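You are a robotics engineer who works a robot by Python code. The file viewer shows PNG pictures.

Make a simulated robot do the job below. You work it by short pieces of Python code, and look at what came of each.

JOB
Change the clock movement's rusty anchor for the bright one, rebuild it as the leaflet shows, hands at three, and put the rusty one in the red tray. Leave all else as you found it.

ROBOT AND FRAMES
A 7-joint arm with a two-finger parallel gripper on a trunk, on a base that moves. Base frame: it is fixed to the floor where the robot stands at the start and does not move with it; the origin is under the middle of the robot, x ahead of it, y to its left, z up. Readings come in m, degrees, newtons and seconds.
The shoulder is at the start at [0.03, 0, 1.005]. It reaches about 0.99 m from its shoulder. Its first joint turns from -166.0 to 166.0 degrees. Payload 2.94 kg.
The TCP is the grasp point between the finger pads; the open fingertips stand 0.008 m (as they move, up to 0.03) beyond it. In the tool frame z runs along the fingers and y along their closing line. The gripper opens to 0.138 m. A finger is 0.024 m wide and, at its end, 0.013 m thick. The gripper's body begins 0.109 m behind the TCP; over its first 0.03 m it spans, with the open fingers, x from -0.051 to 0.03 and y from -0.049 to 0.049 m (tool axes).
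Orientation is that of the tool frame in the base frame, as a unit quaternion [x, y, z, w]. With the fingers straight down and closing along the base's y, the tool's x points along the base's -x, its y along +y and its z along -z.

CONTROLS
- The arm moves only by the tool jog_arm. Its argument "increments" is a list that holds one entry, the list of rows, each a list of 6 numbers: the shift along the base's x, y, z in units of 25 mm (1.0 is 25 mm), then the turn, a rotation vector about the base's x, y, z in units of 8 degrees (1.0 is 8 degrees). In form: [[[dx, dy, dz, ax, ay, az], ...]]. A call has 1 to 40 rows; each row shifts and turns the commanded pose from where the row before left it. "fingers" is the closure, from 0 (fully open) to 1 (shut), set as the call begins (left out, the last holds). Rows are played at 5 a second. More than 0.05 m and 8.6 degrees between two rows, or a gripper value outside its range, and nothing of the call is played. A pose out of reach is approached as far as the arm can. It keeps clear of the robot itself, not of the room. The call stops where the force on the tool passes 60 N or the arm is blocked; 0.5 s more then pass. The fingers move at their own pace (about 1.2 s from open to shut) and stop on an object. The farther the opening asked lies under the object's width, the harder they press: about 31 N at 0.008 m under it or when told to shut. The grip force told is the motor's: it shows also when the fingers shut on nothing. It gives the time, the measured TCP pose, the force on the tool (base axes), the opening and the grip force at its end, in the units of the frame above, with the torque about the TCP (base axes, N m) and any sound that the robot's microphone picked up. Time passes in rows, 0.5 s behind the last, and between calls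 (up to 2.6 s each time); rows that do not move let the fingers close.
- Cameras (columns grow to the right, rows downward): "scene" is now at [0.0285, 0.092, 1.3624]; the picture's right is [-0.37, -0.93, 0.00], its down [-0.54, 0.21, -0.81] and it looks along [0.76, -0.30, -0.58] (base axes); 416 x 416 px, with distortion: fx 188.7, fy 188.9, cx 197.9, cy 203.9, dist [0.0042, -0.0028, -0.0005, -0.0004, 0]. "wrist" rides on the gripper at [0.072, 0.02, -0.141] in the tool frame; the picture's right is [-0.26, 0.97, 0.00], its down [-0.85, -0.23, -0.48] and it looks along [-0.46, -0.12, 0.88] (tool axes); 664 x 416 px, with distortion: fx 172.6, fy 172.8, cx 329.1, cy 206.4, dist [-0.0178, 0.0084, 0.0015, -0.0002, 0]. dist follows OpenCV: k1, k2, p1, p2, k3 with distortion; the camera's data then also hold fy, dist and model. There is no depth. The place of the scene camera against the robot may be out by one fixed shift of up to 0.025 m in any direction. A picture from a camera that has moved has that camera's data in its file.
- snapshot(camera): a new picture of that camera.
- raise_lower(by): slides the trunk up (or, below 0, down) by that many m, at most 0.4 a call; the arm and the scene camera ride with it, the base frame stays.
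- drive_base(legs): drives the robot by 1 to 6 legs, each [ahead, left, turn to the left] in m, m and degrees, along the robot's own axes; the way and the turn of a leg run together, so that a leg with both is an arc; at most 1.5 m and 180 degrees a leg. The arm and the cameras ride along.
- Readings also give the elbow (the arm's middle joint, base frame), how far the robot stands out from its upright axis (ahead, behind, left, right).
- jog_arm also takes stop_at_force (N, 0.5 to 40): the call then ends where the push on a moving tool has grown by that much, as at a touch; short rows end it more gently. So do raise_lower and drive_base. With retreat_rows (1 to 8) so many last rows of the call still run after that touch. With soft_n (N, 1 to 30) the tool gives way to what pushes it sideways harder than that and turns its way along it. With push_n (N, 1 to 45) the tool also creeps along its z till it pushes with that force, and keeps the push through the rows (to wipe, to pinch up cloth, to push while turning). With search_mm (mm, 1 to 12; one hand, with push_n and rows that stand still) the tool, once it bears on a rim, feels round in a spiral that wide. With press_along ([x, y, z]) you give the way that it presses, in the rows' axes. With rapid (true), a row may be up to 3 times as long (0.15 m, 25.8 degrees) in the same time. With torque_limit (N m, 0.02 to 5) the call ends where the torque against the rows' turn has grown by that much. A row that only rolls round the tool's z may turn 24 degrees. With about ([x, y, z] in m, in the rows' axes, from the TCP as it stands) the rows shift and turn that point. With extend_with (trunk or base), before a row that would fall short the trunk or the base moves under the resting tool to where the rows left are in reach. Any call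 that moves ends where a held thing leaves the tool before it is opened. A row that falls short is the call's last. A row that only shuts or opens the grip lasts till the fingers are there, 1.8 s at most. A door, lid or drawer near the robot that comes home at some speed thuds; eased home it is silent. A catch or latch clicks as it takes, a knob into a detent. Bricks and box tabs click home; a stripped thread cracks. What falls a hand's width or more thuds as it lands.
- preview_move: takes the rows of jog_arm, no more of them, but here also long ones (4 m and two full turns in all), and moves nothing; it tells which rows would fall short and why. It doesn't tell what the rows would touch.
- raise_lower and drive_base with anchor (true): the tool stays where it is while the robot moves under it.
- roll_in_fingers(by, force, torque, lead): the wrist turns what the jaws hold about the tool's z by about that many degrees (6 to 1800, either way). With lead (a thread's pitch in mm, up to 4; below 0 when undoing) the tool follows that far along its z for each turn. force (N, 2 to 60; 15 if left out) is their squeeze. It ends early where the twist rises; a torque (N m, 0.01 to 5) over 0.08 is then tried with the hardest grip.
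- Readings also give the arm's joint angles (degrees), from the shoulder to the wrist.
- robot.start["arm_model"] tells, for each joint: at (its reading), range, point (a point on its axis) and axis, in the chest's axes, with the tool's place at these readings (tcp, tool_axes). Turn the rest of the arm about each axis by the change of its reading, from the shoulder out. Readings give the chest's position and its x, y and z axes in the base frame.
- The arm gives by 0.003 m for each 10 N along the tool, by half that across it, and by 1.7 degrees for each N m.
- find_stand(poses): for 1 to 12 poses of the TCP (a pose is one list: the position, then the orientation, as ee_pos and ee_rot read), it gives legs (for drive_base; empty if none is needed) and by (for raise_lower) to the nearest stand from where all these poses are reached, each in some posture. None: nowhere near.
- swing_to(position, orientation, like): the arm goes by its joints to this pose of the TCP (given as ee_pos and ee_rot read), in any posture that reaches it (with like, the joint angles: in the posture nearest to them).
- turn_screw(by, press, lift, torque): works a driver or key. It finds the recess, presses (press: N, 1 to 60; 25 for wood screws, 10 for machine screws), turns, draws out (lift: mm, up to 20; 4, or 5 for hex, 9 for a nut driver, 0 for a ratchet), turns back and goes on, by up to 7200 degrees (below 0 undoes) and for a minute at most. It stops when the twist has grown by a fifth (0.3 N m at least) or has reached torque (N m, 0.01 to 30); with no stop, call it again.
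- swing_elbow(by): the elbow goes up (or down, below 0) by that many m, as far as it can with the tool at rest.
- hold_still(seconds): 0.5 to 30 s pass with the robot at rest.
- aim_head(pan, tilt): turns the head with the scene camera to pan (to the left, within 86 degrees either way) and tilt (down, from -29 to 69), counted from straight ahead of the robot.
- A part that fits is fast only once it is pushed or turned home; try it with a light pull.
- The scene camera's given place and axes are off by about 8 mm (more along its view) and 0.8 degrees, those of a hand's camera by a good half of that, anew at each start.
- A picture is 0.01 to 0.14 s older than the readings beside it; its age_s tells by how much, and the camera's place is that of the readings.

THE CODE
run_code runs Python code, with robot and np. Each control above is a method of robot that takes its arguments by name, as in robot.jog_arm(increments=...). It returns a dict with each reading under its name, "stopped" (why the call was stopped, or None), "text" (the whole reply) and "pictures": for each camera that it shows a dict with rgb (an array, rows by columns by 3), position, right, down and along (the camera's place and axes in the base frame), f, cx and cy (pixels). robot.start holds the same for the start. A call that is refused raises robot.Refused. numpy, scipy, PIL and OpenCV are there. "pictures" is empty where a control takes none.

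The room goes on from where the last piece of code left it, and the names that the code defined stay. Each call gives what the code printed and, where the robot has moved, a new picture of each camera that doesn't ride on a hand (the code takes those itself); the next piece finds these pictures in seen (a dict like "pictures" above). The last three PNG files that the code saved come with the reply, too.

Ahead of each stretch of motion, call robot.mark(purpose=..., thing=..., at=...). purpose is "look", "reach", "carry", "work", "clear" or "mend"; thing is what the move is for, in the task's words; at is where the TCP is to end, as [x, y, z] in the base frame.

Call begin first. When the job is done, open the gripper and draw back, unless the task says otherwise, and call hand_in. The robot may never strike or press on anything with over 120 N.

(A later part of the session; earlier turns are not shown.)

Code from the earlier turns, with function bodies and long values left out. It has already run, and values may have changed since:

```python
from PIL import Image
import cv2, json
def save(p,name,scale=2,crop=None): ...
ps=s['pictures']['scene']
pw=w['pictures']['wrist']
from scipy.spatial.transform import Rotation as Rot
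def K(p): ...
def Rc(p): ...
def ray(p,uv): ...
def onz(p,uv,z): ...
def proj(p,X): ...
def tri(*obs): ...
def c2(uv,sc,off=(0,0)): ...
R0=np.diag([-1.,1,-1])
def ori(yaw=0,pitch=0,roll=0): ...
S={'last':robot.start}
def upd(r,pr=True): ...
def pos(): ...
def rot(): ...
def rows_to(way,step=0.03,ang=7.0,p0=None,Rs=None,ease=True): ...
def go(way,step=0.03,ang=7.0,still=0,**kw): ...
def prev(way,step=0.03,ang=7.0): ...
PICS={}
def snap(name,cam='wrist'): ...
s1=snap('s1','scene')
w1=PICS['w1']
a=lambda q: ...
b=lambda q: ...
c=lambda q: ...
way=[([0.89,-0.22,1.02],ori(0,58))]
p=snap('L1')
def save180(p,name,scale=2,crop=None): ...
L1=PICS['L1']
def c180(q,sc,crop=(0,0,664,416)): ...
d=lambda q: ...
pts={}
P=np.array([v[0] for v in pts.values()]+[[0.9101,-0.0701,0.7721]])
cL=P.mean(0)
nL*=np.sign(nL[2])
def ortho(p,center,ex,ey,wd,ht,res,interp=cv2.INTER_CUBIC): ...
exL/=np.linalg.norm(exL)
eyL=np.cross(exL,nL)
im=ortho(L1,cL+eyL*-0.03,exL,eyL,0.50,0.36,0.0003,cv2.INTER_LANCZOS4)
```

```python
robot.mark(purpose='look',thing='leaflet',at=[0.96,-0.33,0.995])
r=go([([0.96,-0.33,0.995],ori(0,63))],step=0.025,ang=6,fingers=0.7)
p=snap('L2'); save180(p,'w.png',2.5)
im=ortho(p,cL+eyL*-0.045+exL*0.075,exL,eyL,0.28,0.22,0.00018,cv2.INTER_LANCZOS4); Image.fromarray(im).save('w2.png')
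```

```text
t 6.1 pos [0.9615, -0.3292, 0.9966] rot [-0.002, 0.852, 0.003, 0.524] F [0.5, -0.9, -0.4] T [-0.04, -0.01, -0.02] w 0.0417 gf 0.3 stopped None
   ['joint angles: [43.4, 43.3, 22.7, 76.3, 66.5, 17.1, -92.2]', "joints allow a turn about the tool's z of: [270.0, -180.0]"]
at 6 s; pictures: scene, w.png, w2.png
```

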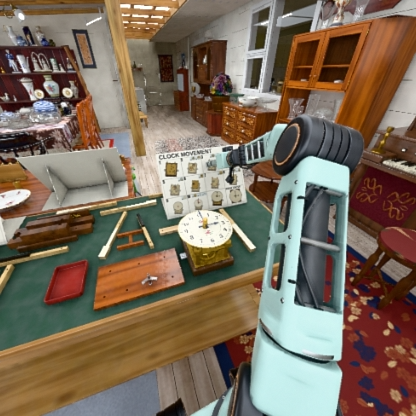

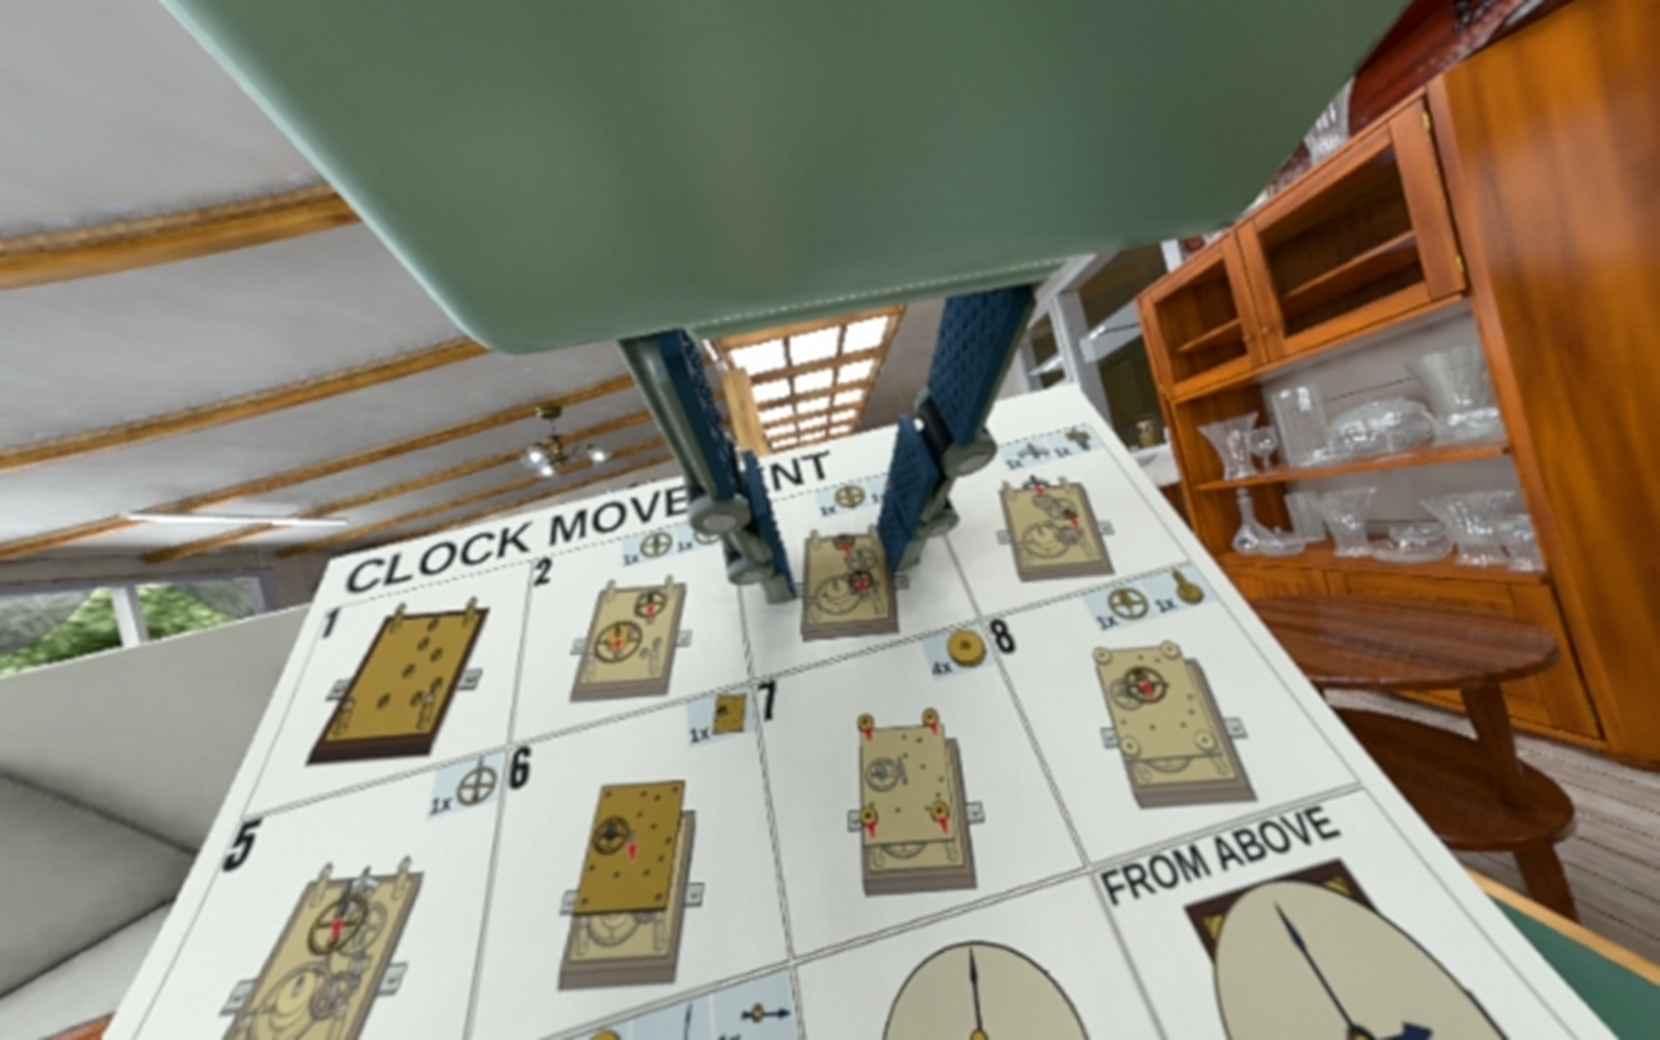

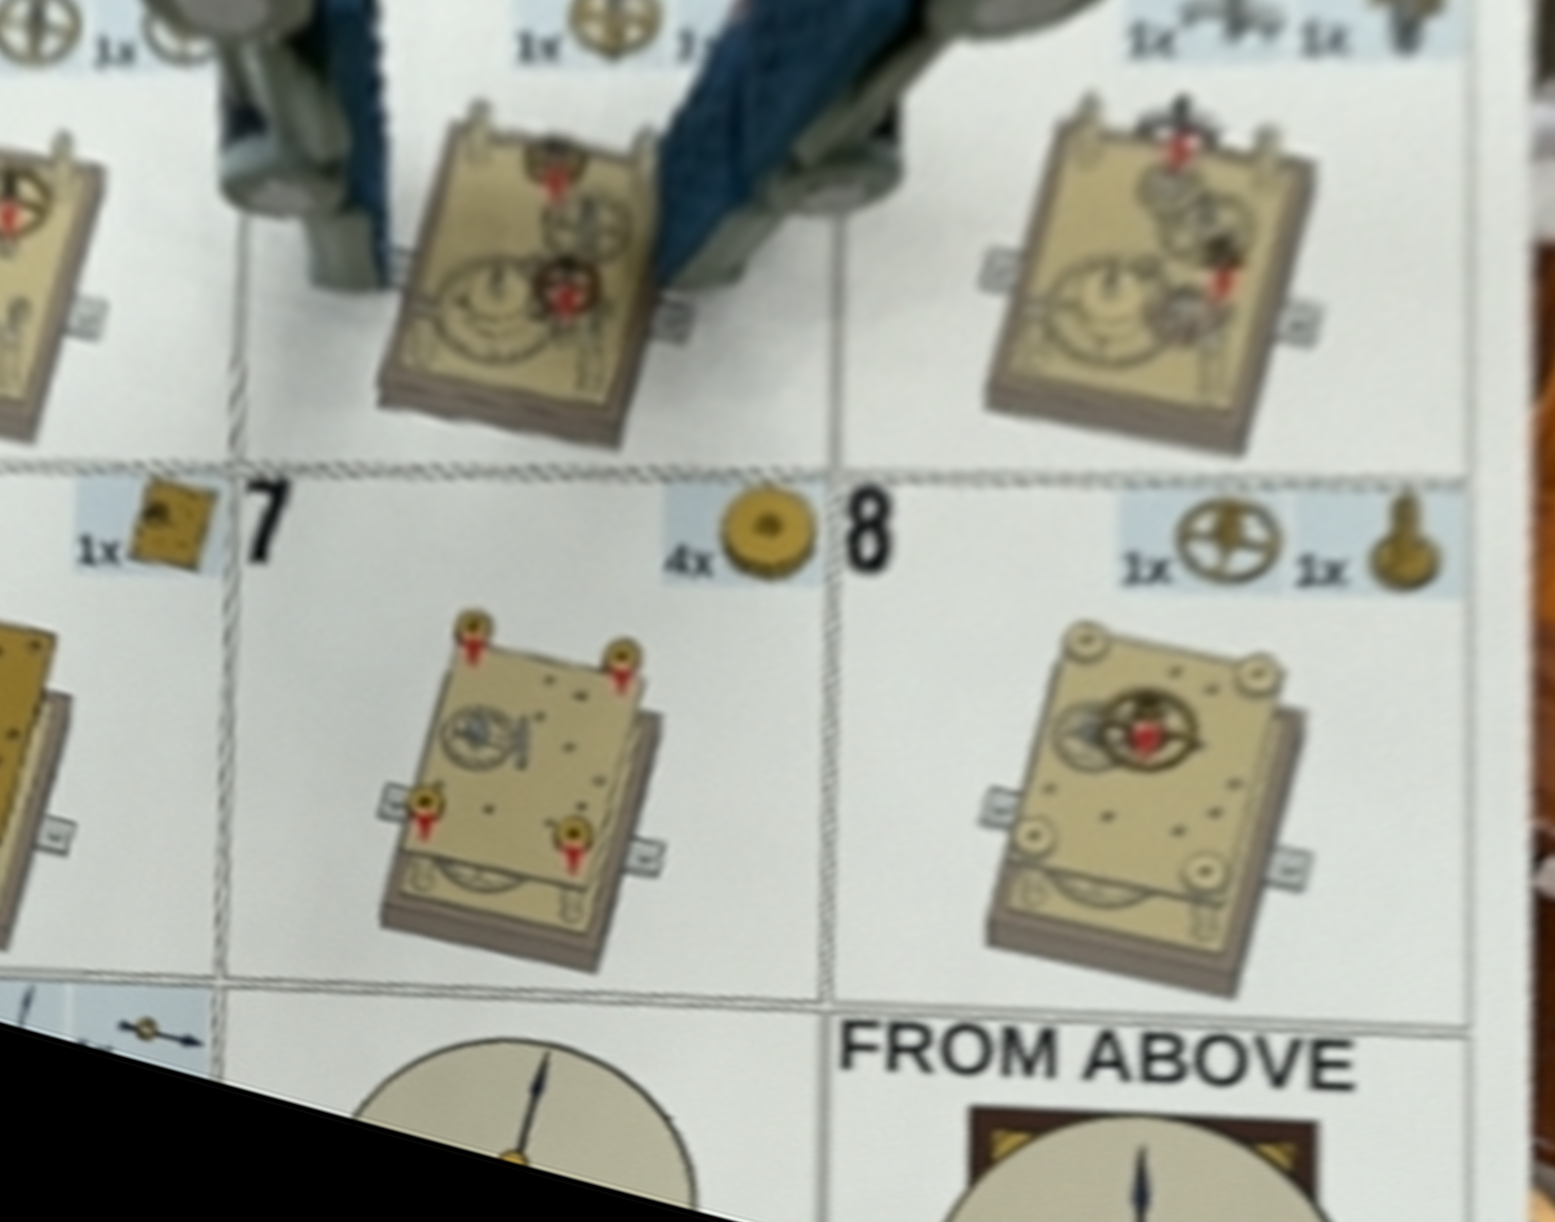

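```python
pw['tcp']=np.array(robot.start['ee_pos']); pw['R']=Rot.from_quat(robot.start['ee_rot']).as_matrix(); pw['w']=0.1379
for n in ['w0','w1','L1','L2']:
    p=PICS[n]; print(n,p['R'].T@(p['position']-p['tcp']), Rot.from_matrix(p['R'].T@Rc(p)).as_rotvec(degrees=True), p['position'])
for i in range(3):
    q=robot.snapshot(camera='wrist')['pictures']['wrist']; print(q['position'],q['along'],q['age_s'],np.abs(q['rgb'].astype(float)-PICS['L2']['rgb']).mean())
print(S['last']['text'])
print([x for x in dir(robot) if not x.startswith('_')])
s3=snap('s3','scene'); save(s3,'s.png',8,(30,190,250,320))
im=ortho(PICS['L2'],cL+eyL*-0.045+exL*-0.1,exL,eyL,0.28,0.24,0.0002,cv2.INTER_LANCZOS4); Image.fromarray(im).save('w2.png')
save180(PICS['L1'],'w.png',10,(240,0,420,100))
```

```text
w0 [ 0.0725  0.0195 -0.1428] [-20.0749 -26.0158 102.753 ] [0.3521 0.104  1.2145]
w1 [ 0.0728  0.0194 -0.1412] [-20.0084 -26.0178 102.9191] [0.5284 0.0626 1.2132]
L1 [ 0.0715  0.0182 -0.1409] [-19.8511 -25.9847 102.6151] [ 0.7413 -0.2227  1.0444]
L2 [ 0.0722  0.0188 -0.1395] [-19.7125 -25.9407 102.8035] [ 0.8043 -0.3114  0.9952]
[ 0.8043 -0.3114  0.9952] [ 0.9929 -0.1191  0.0098] 0.122 6.490114303367315
[ 0.8043 -0.3114  0.9952] [ 0.9929 -0.1191  0.0098] 0.122 1.474200890098857
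[ 0.8043 -0.3114  0.9952] [ 0.9929 -0.1191  0.0098] 0.122 18.950771837349397
time: 6.1
ee_pos: [0.9615, -0.3292, 0.9966]
ee_rot: [-0.002, 0.852, 0.003, 0.524]
contact_force: [0.5, -0.9, -0.4]
torque: [-0.04, -0.01, -0.02]
grip_width: 0.0417
finger_force: 0.3
joint angles: [43.4, 43.3, 22.7, 76.3, 66.5, 17.1, -92.2]
elbow: [0.4121, -0.2176, 1.2476]
joints allow a turn about the tool's z of: [270.0, -180.0]
trunk travel left (down, up): [-0.225, 0.229]
robot x, y, heading: [0.175, -0.0385, 0.0]
stands out: [0.818, 0.283, 0.283, 0.337]
chest position: [0.1771, -0.0397, 1.0053]
chest axes: [[1.0, -0.0016, 0.0], [0.0016, 1.0, 0.0], [0.0, 0.0, 1.0]]
head pan, tilt: [-21.6, 35.4]
['Refused', 'start']
at 6 s; pictures: s.png, w2.png, w.png
```

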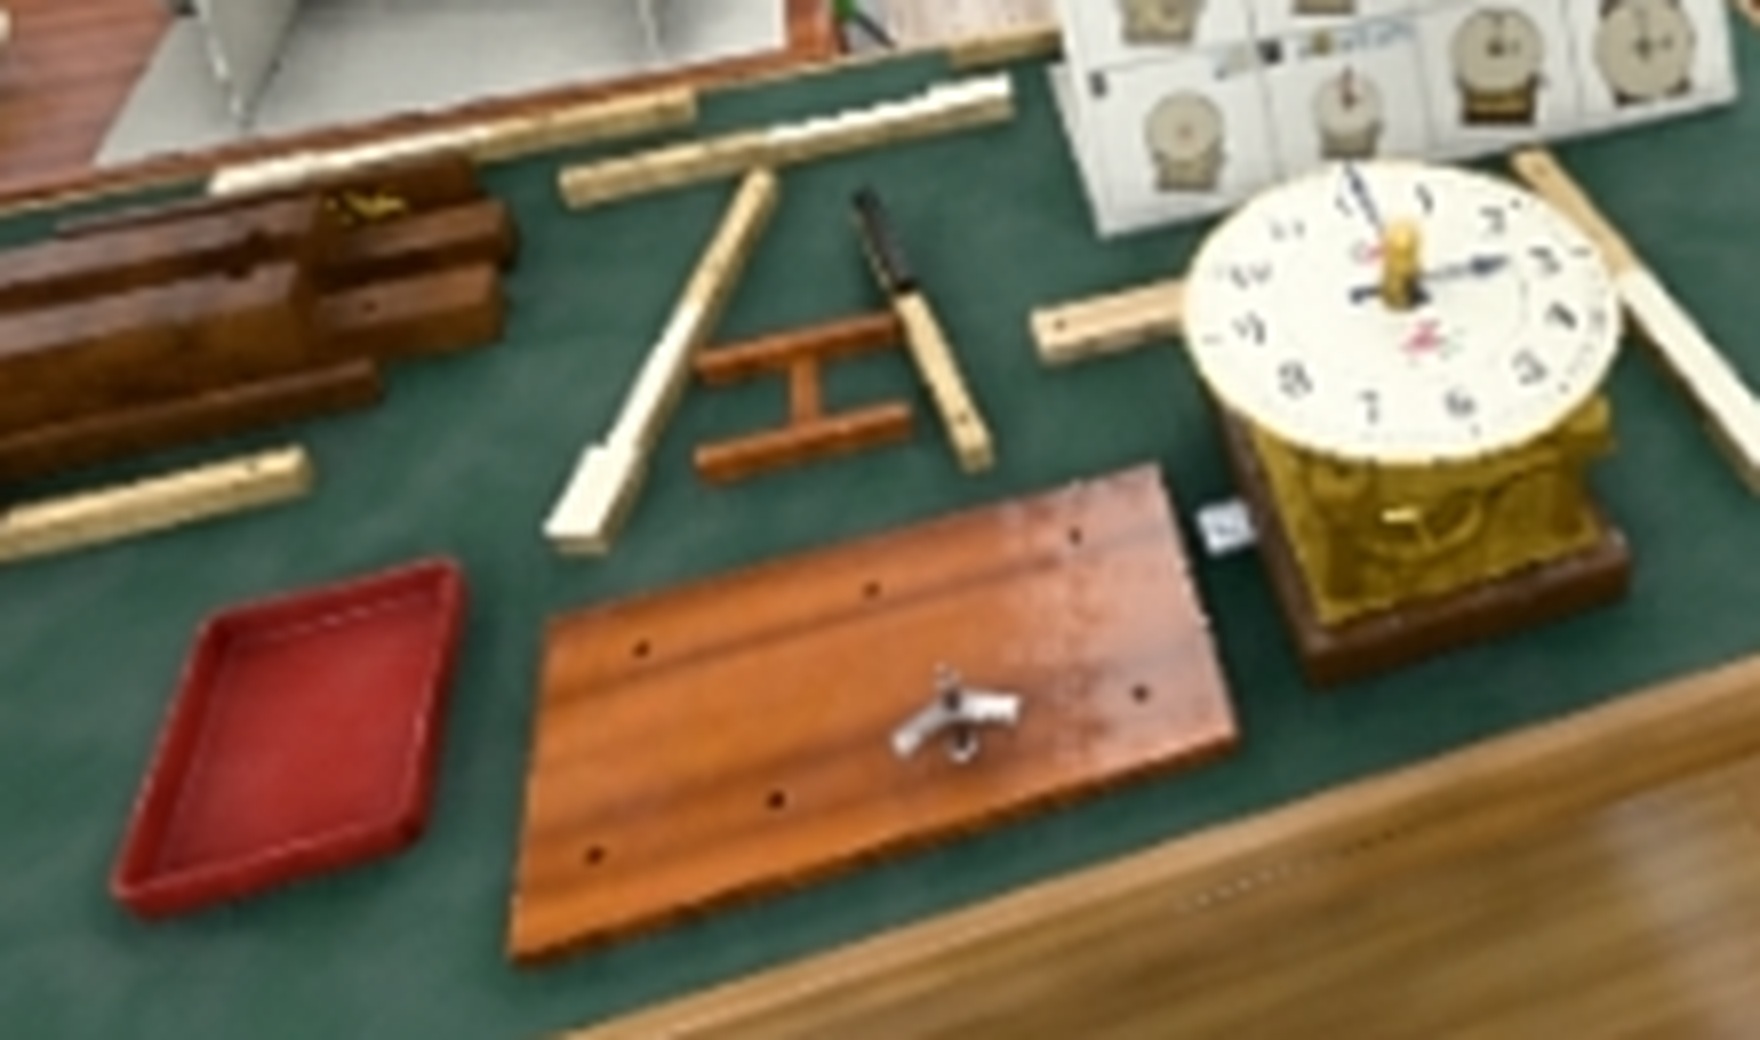

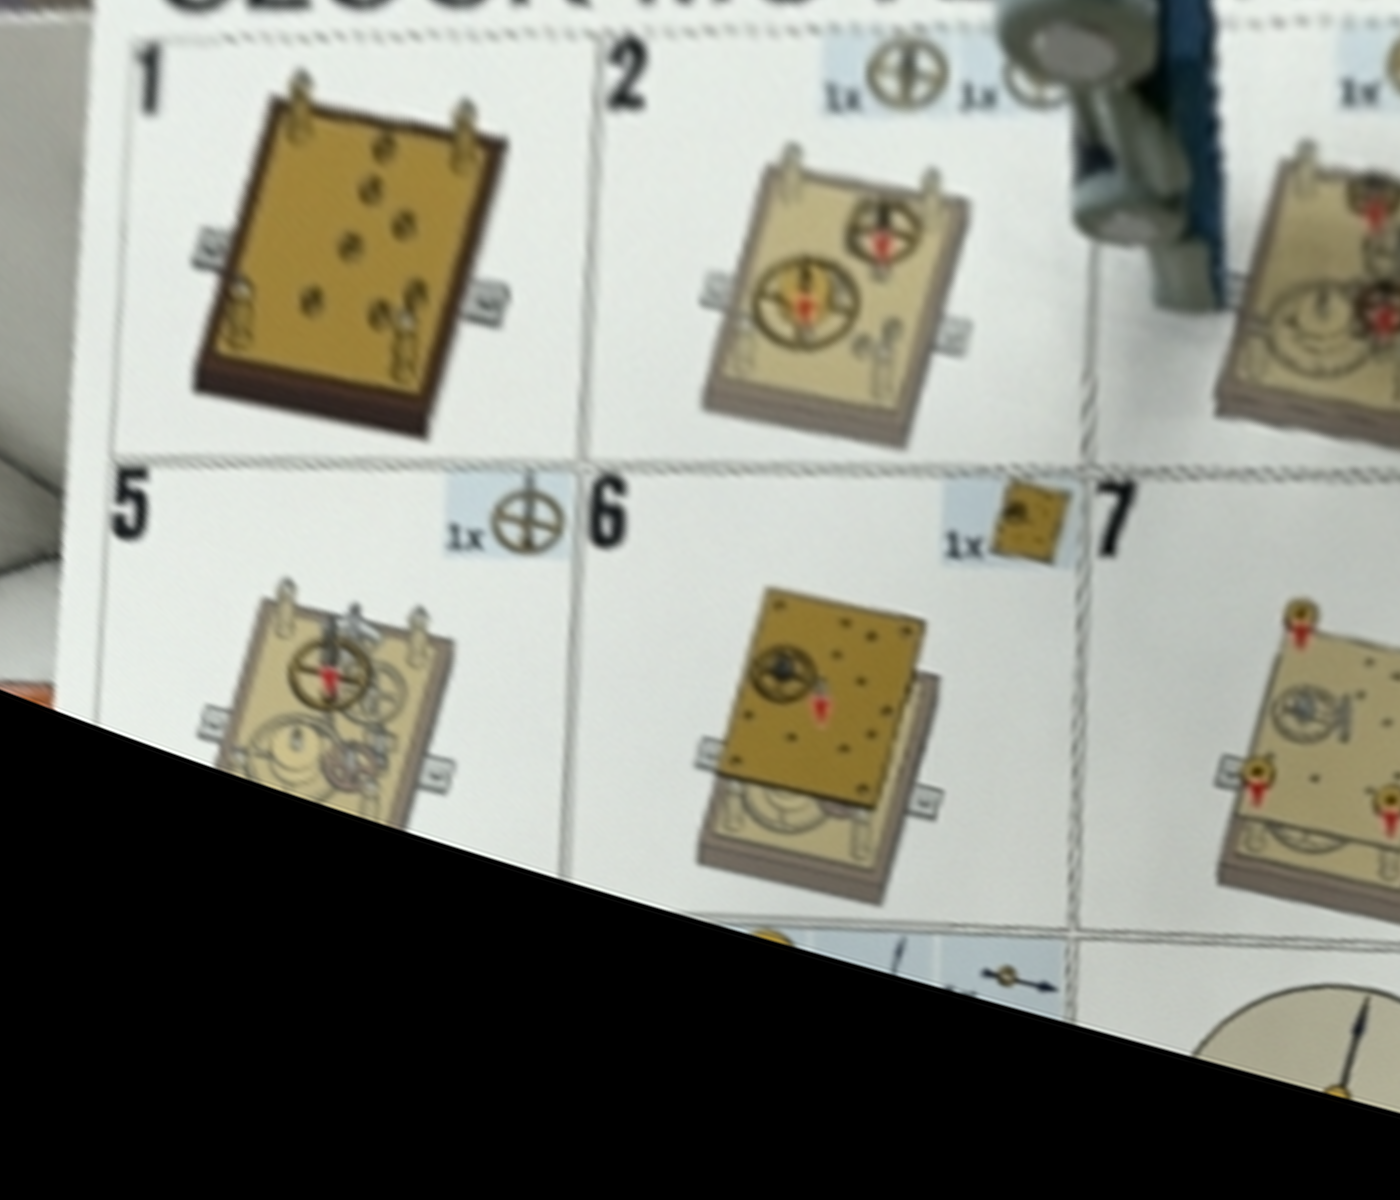

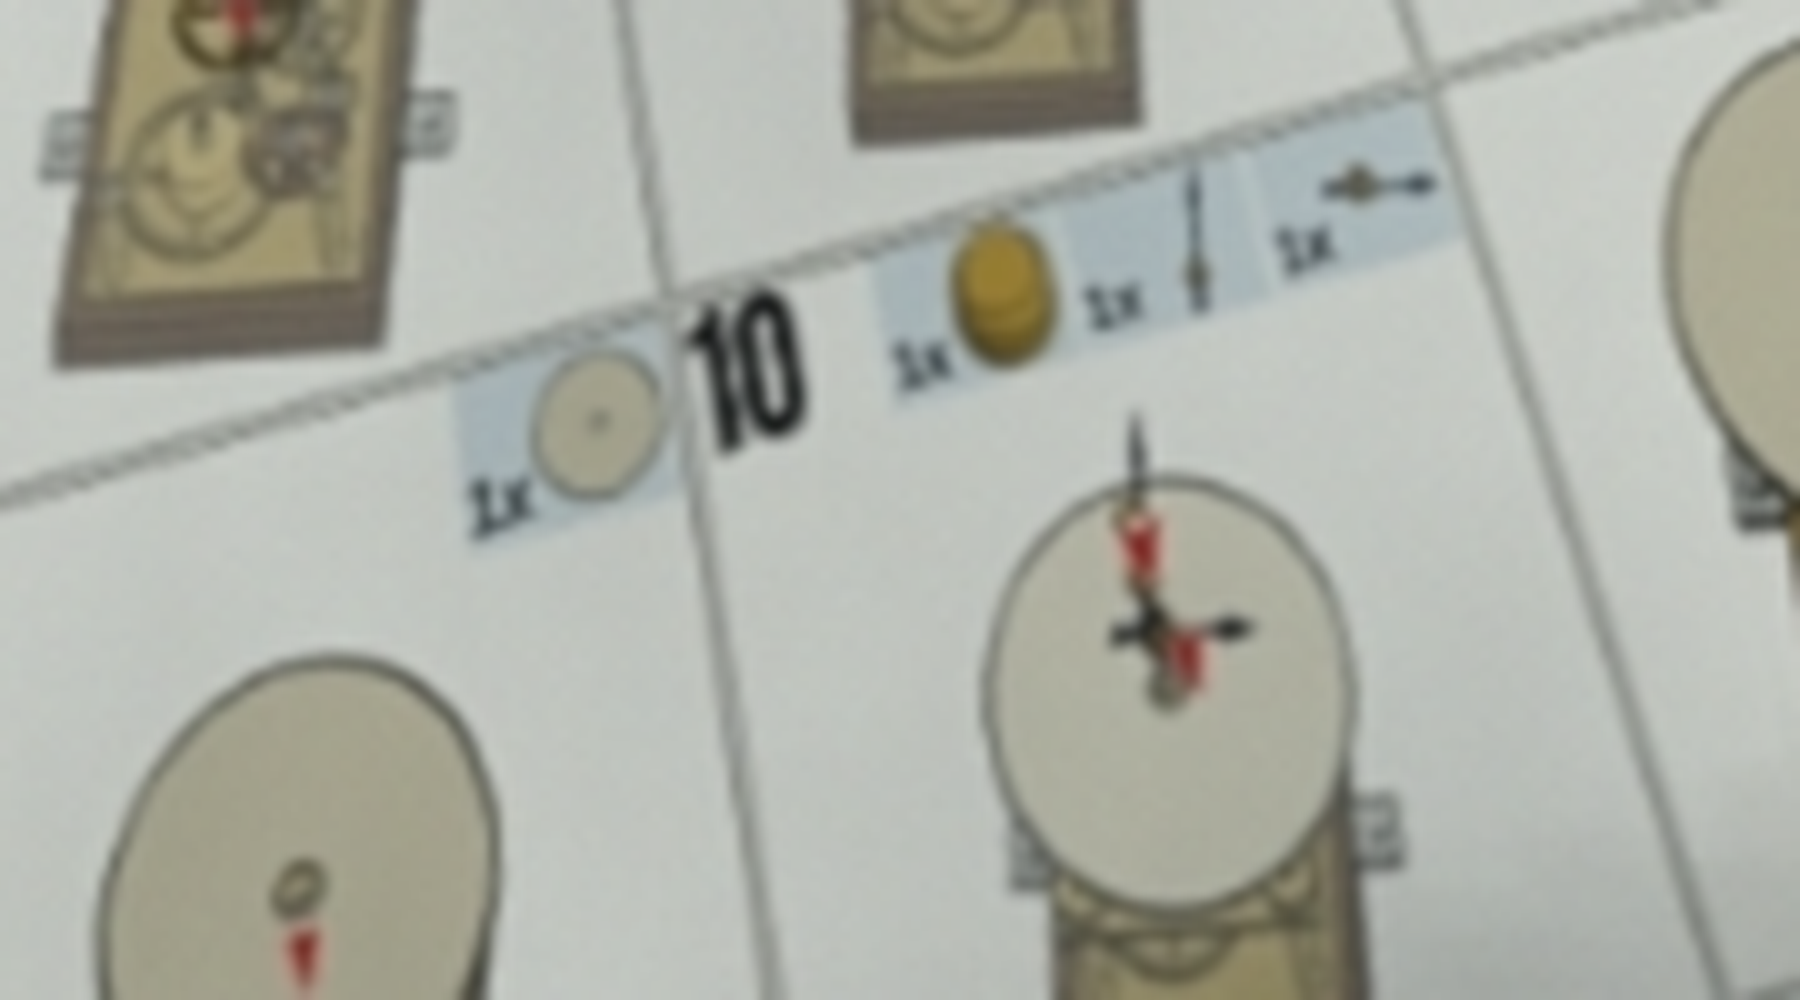

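```python
from PIL import ImageDraw
def avg(name,cam='wrist',n=6):
    ims=[robot.snapshot(camera=cam)['pictures'][cam] for i in range(n)]
    p=dict(ims[0]); A=np.array([q['rgb'] for q in ims],float)
    p['rgb']=np.clip(A.mean(0)+.5,0,255).astype(np.uint8); p['all']=A.astype(np.uint8)
    p['tcp']=pos(); p['R']=rot(); p['w']=S['last']['grip_width']; PICS[name]=p; return p
def top(p,cx,cy,z,wd,ht,res,name=None,grid=0.05,marks=(),gain=1,gamma=1):
    im=ortho(p,[cx,cy,z],[0,-1,0],[-1,0,0],wd,ht,res,cv2.INTER_LANCZOS4)
    if gain!=1 or gamma!=1: im=np.clip(255*(im/255.*gain)**gamma,0,255).astype(np.uint8)
    I=Image.fromarray(im); D=ImageDraw.Draw(I)
    U=lambda y:(cy+wd/2-y)/res-.5; V=lambda x:(cx+ht/2-x)/res-.5
    if grid:
        for x in np.arange(np.ceil((cx-ht/2)/grid),(cx+ht/2)/grid)*grid:
            D.text((2,V(x)-5),'%.3f'%x,fill=(255,0,255))
            for y in np.arange(np.ceil((cy-wd/2)/grid),(cy+wd/2)/grid)*grid:
                D.line([U(y)-3,V(x),U(y)+3,V(x)],fill=(255,0,255)); D.line([U(y),V(x)-3,U(y),V(x)+3],fill=(255,0,255))
        for y in np.arange(np.ceil((cy-wd/2)/grid),(cy+wd/2)/grid)*grid: D.text((U(y)-14,2),'%.3f'%y,fill=(255,0,255))
    for m in marks:
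        r=m[2]/res; D.ellipse([U(m[1])-r,V(m[0])-r,U(m[1])+r,V(m[0])+r],outline=(255,0,0))
    if name: I.save(name)
    return I
s3=avg('s3','scene')
top(s3,0.76,0.0,0.77,1.2,0.6,0.00075,'s.png'); top(PICS['w1'],0.76,0.0,0.77,1.2,0.6,0.00075,'w.png')
print([a.mean() for a in s3['all']])
```

```text
[np.float64(107.23745492788461), np.float64(107.23803470167653), np.float64(107.2314202724359), np.float64(107.23372781065089), np.float64(107.24191013313609), np.float64(107.23615669686883)]
at 6 s; pictures: s.png, w.png
```

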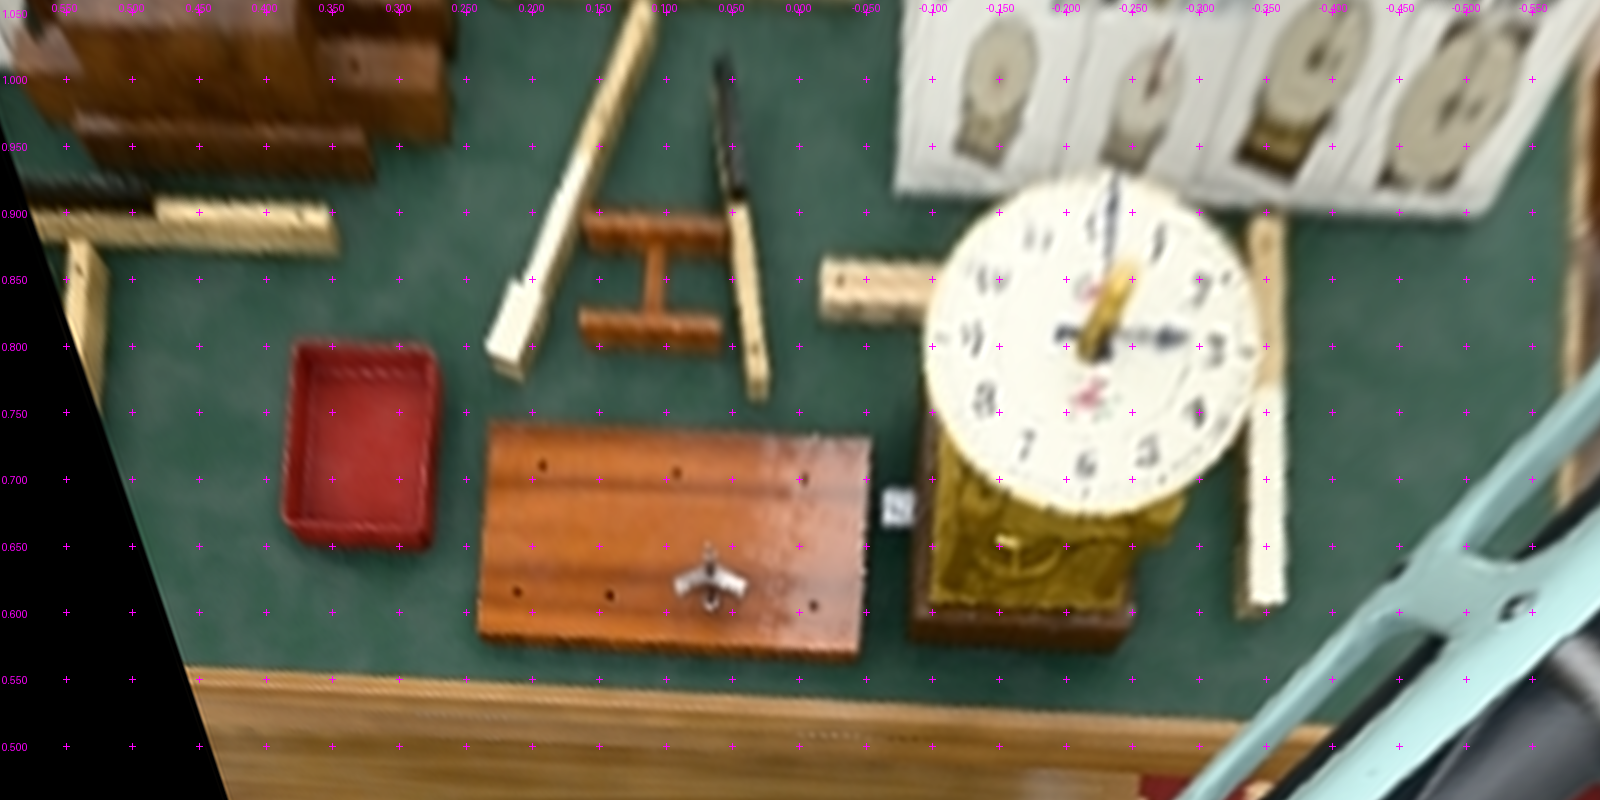

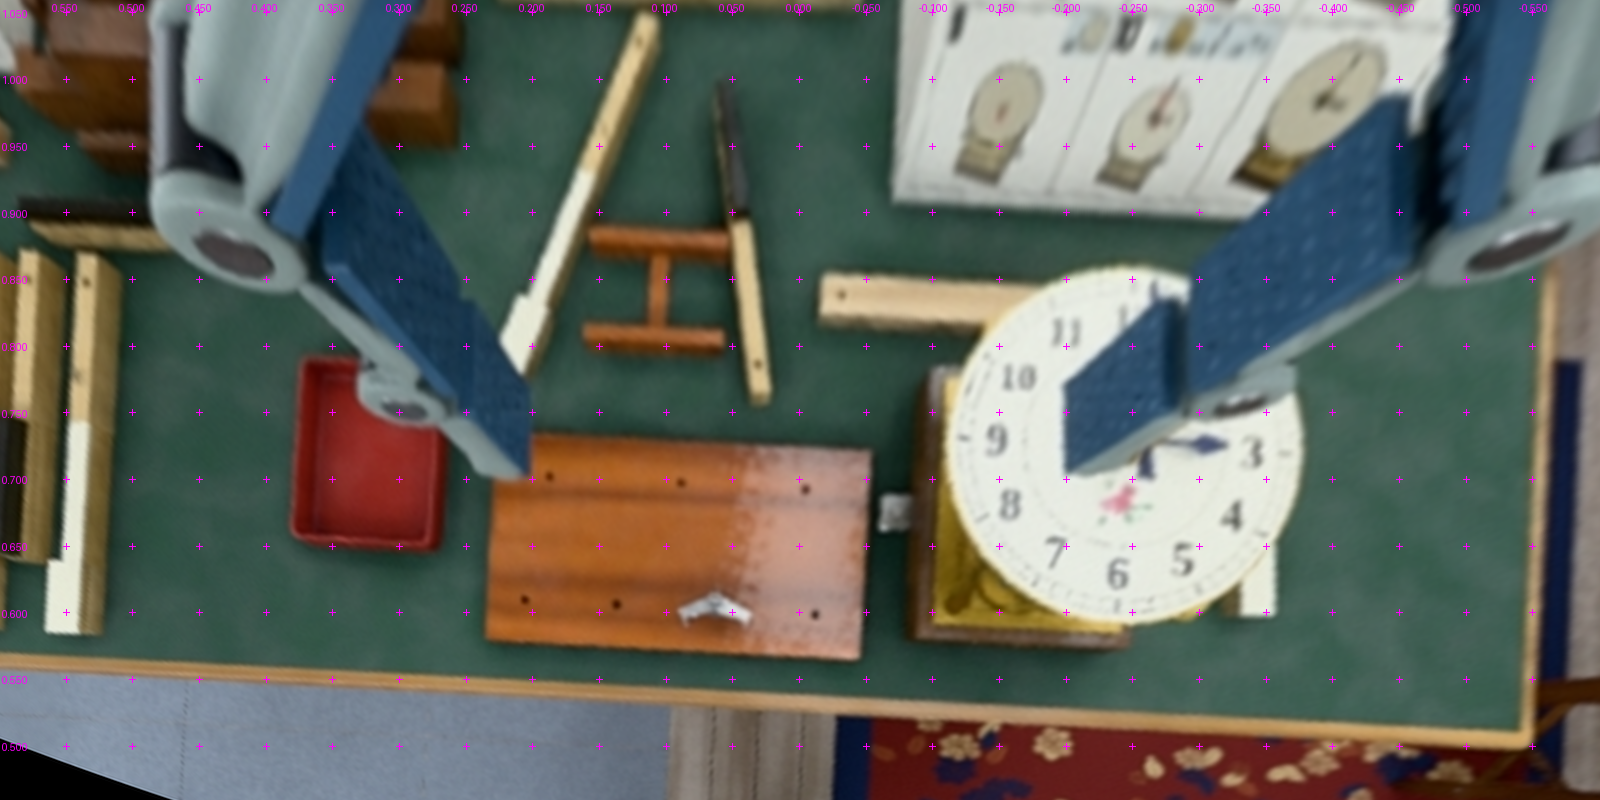

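```python
def zoom(p,name,crop,sc,pts=None,gamma=1,tick=10):
    a=p['rgb']
    if gamma!=1: a=(255*(a/255.)**gamma).astype(np.uint8)
    im=Image.fromarray(a).crop(crop).resize((int((crop[2]-crop[0])*sc),int((crop[3]-crop[1])*sc)),Image.BICUBIC)
    D=ImageDraw.Draw(im); U=lambda u:(u-crop[0]+.5)*sc-.5; V=lambda v:(v-crop[1]+.5)*sc-.5
    if tick:
        for u in range(-(-crop[0]//tick)*tick,crop[2],tick): D.line([U(u),0,U(u),6],fill=(255,0,255)); D.text((U(u)-8,8),str(u),fill=(255,0,255))
        for v in range(-(-crop[1]//tick)*tick,crop[3],tick): D.line([0,V(v),6,V(v)],fill=(255,0,255)); D.text((8,V(v)-5),str(v),fill=(255,0,255))
    if pts is not None:
        for u,v in pts: D.ellipse([U(u)-1.5,V(v)-1.5,U(u)+1.5,V(v)+1.5],fill=(255,0,0))
    if name: im.save(name)
    return im
L2=avg('L2')
zoom(PICS['L1'],'a.png',(190,195,290,295),10,gamma=0.7); zoom(PICS['L1'],'b.png',(385,155,485,255),10,gamma=0.7); zoom(L2,'c.png',(270,160,390,260),10,gamma=0.7)
```

```text
at 6 s; pictures: a.png, b.png, c.png
```

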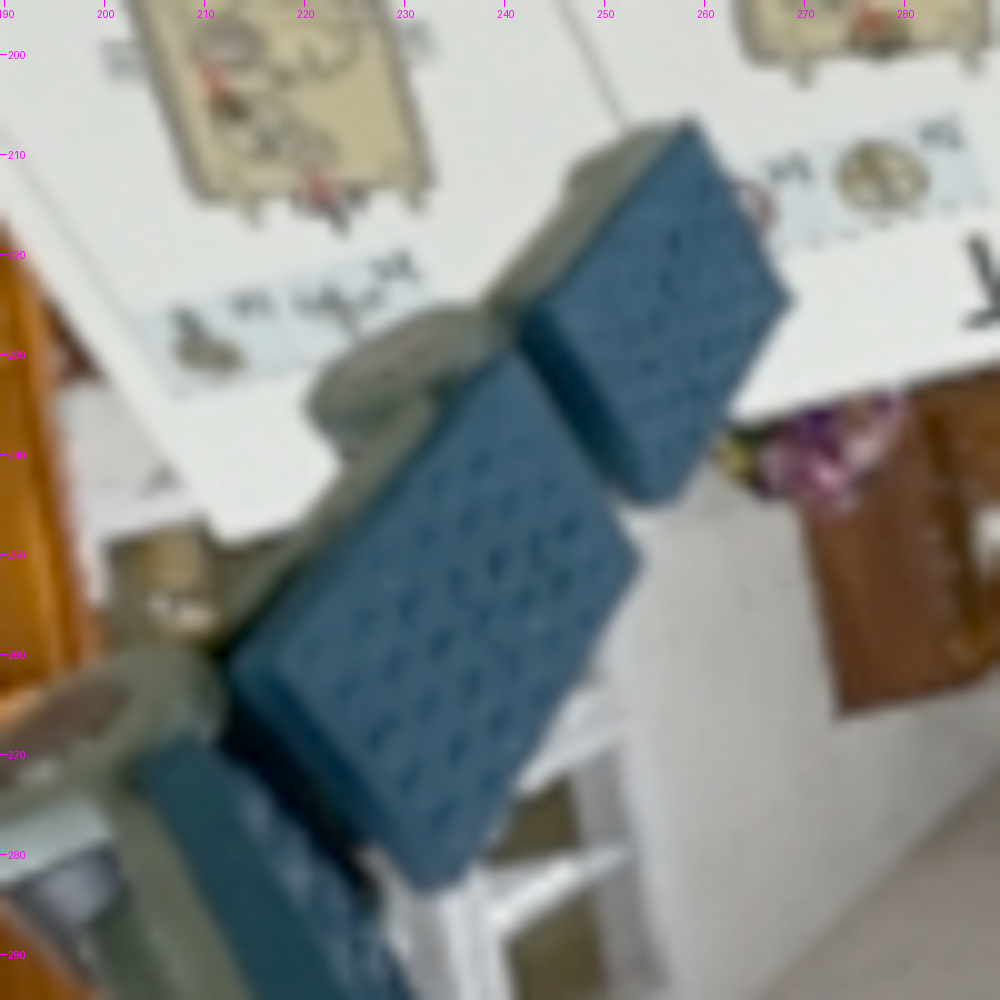

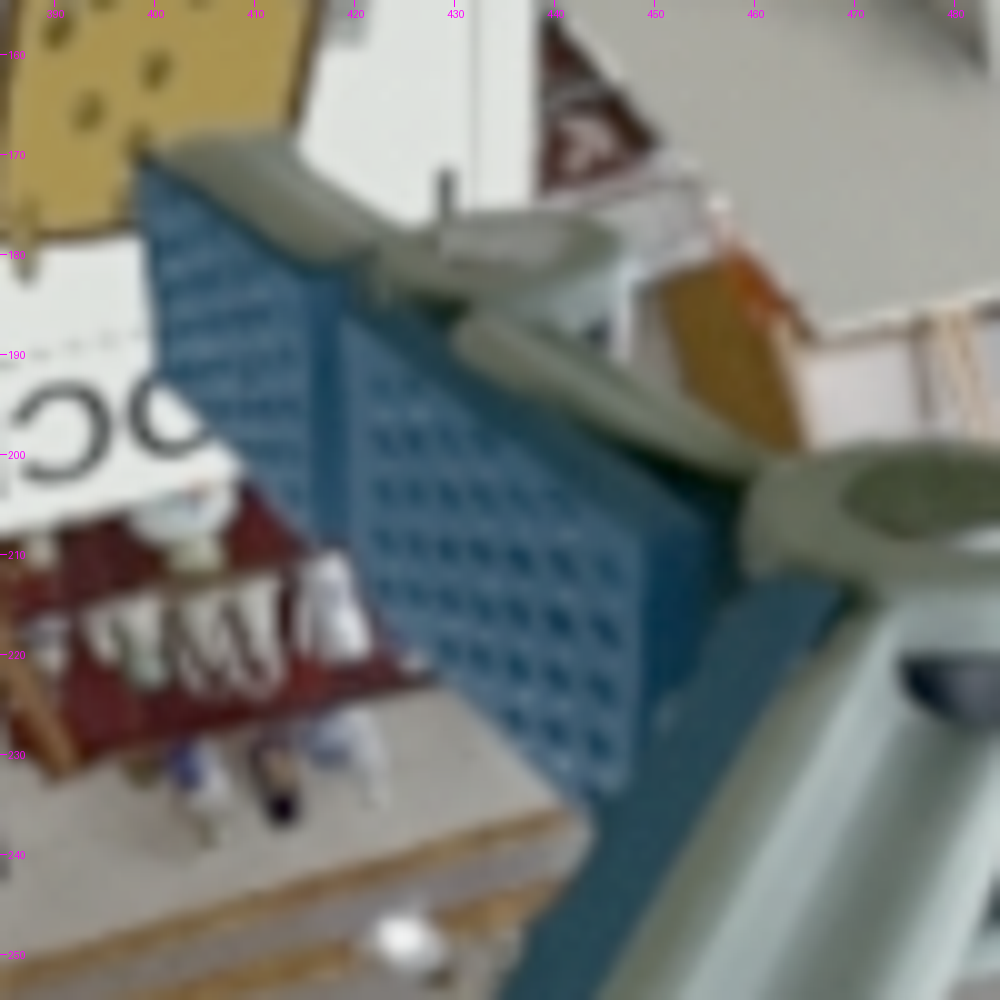

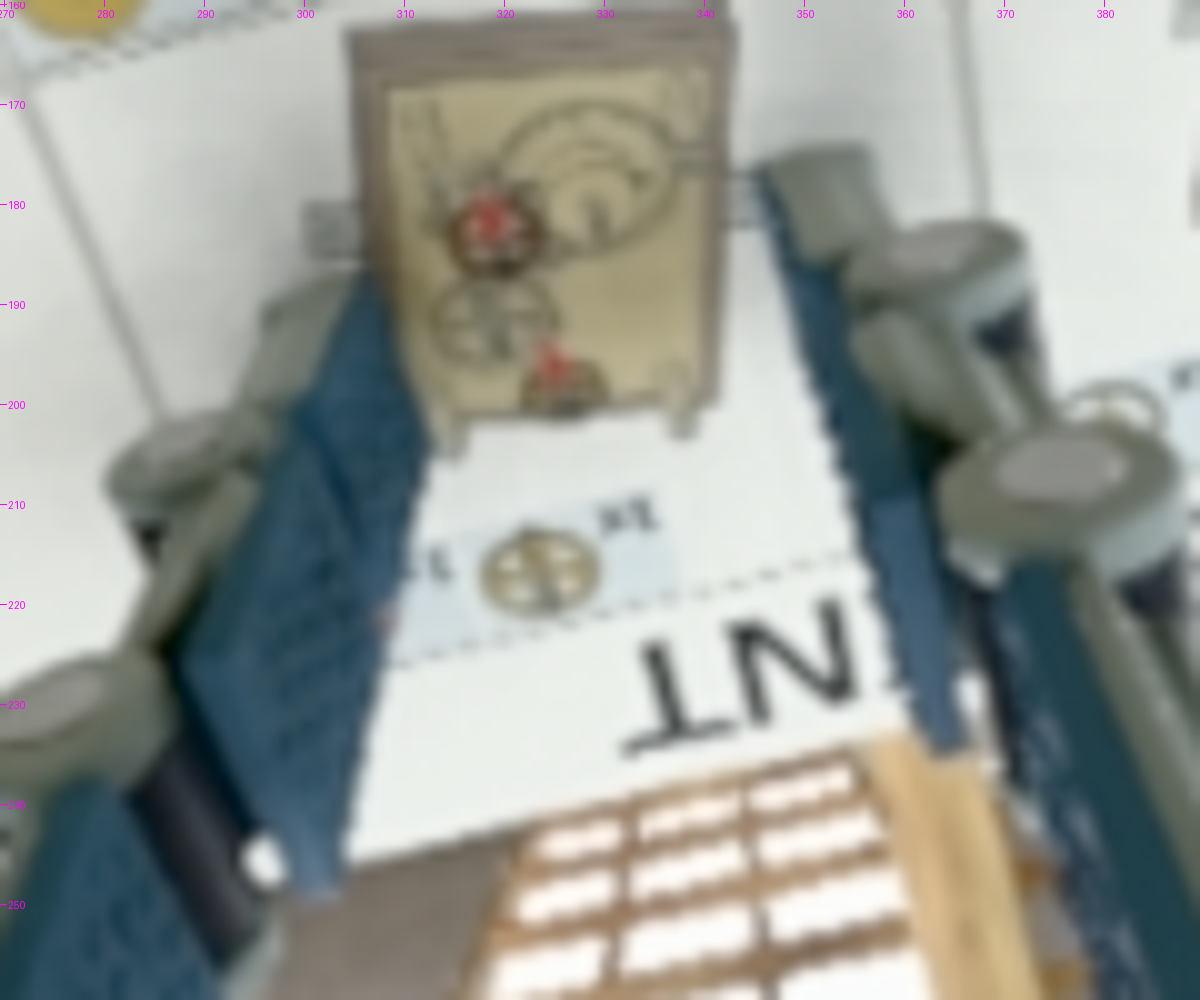

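```python
from scipy.optimize import least_squares
Rtc0=Rot.from_matrix([PICS[n]['R'].T@Rc(PICS[n]) for n in ['w0','w1','L1','L2']]).mean().as_matrix()
ttc0=np.array([0.072,0.0195,-0.141]); print(Rtc0.T)
def toolcam(t,R):
    q=dict(pw); q['position']=t; q['right'],q['down'],q['along']=R.T; return q
obsF=[(0.1379,-1,1,(258.6,206.0)),(0.1379,-1,-1,(269.0,224.5)),(0.1379,1,1,(398.2,170.0)),(0.1379,1,-1,(400.3,192.0)),
      (0.0417,-1,1,(306.6,186.0)),(0.0417,-1,-1,(313,204.5)),(0.0417,1,1,(345,176))]
def res(x):
    q=toolcam(ttc0+[x[0],x[1],0],Rtc0); r=[]
    for w,sy,sx,uv in obsF:
        r+=list(proj(q,[sx*x[2],sy*(w/2+x[5]),x[3] if w>0.1 else x[4]])[0]-uv)
    return r
o=least_squares(res,[0,0,0.012,0.008,0.025,0]); print(o.x,np.round(o.fun,2))
```

```text
[[-0.2622  0.965  -0.0005]
 [-0.8488 -0.2309 -0.4757]
 [-0.4592 -0.1243  0.8796]]
[-0.0001  0.0008  0.0116  0.0121  0.0329  0.0004] [ 0.27 -0.47 -0.46 -0.53  0.24  0.19  0.03  0.72 -0.11  0.04  0.02 -0.11 -0.05  0.09]
at 6 s; pictures: none, as the robot has not moved
```

```python
robot.mark(purpose='reach',thing='cap on the hands',at=[0.675,-0.163,0.955])
r=go([([0.76,-0.215,1.03],ori(0,20))],step=0.035,ang=6.5)
p=avg('A1'); save180(p,'a.png',2)
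r=go([([0.675,-0.163,1.005],ori(0,0))],step=0.03,ang=6)
p=avg('A2'); save180(p,'b.png',2); zoom(p,'c.png',(270,110,390,230),9,gamma=1.3)
for n in ['A1','A2']:
    p=PICS[n]; print(n,p['position']-Rc(p)@Rtc0.T@ttc0, Rot.from_matrix(Rc(p)@Rtc0.T@R0.T).as_rotvec(degrees=True))
```

```text
t 8.1 pos [0.7583, -0.2151, 1.0302] rot [0.002, 0.985, 0.0, 0.173] F [0.5, -0.1, 0.0] T [-0.01, -0.02, 0.0] w 0.0417 gf 0.0 stopped None
   ['joint angles: [8.7, 18.4, -15.4, 86.0, 14.6, 58.4, -28.3]', "joints allow a turn about the tool's z of: [230.0, -150.0]"]
t 9.4 pos [0.6779, -0.1604, 1.0044] rot [-0.002, 1.0, 0.0, 0.004] F [-0.1, 0.0, 0.0] T [-0.03, 0.01, -0.01] w 0.0417 gf 0.0 stopped None
   ['joint angles: [2.0, 17.4, -15.5, 88.8, 4.8, 74.0, -18.6]', "joints allow a turn about the tool's z of: [230.0, -160.0]"]
A1 [ 0.759  -0.2168  1.0307] [ -0.0474 -19.8944  -0.3084]
A2 [ 0.6772 -0.1633  1.0046] [-0.158  -0.2795  0.3372]
at 9 s; pictures: scene, a.png, b.png, c.png
```

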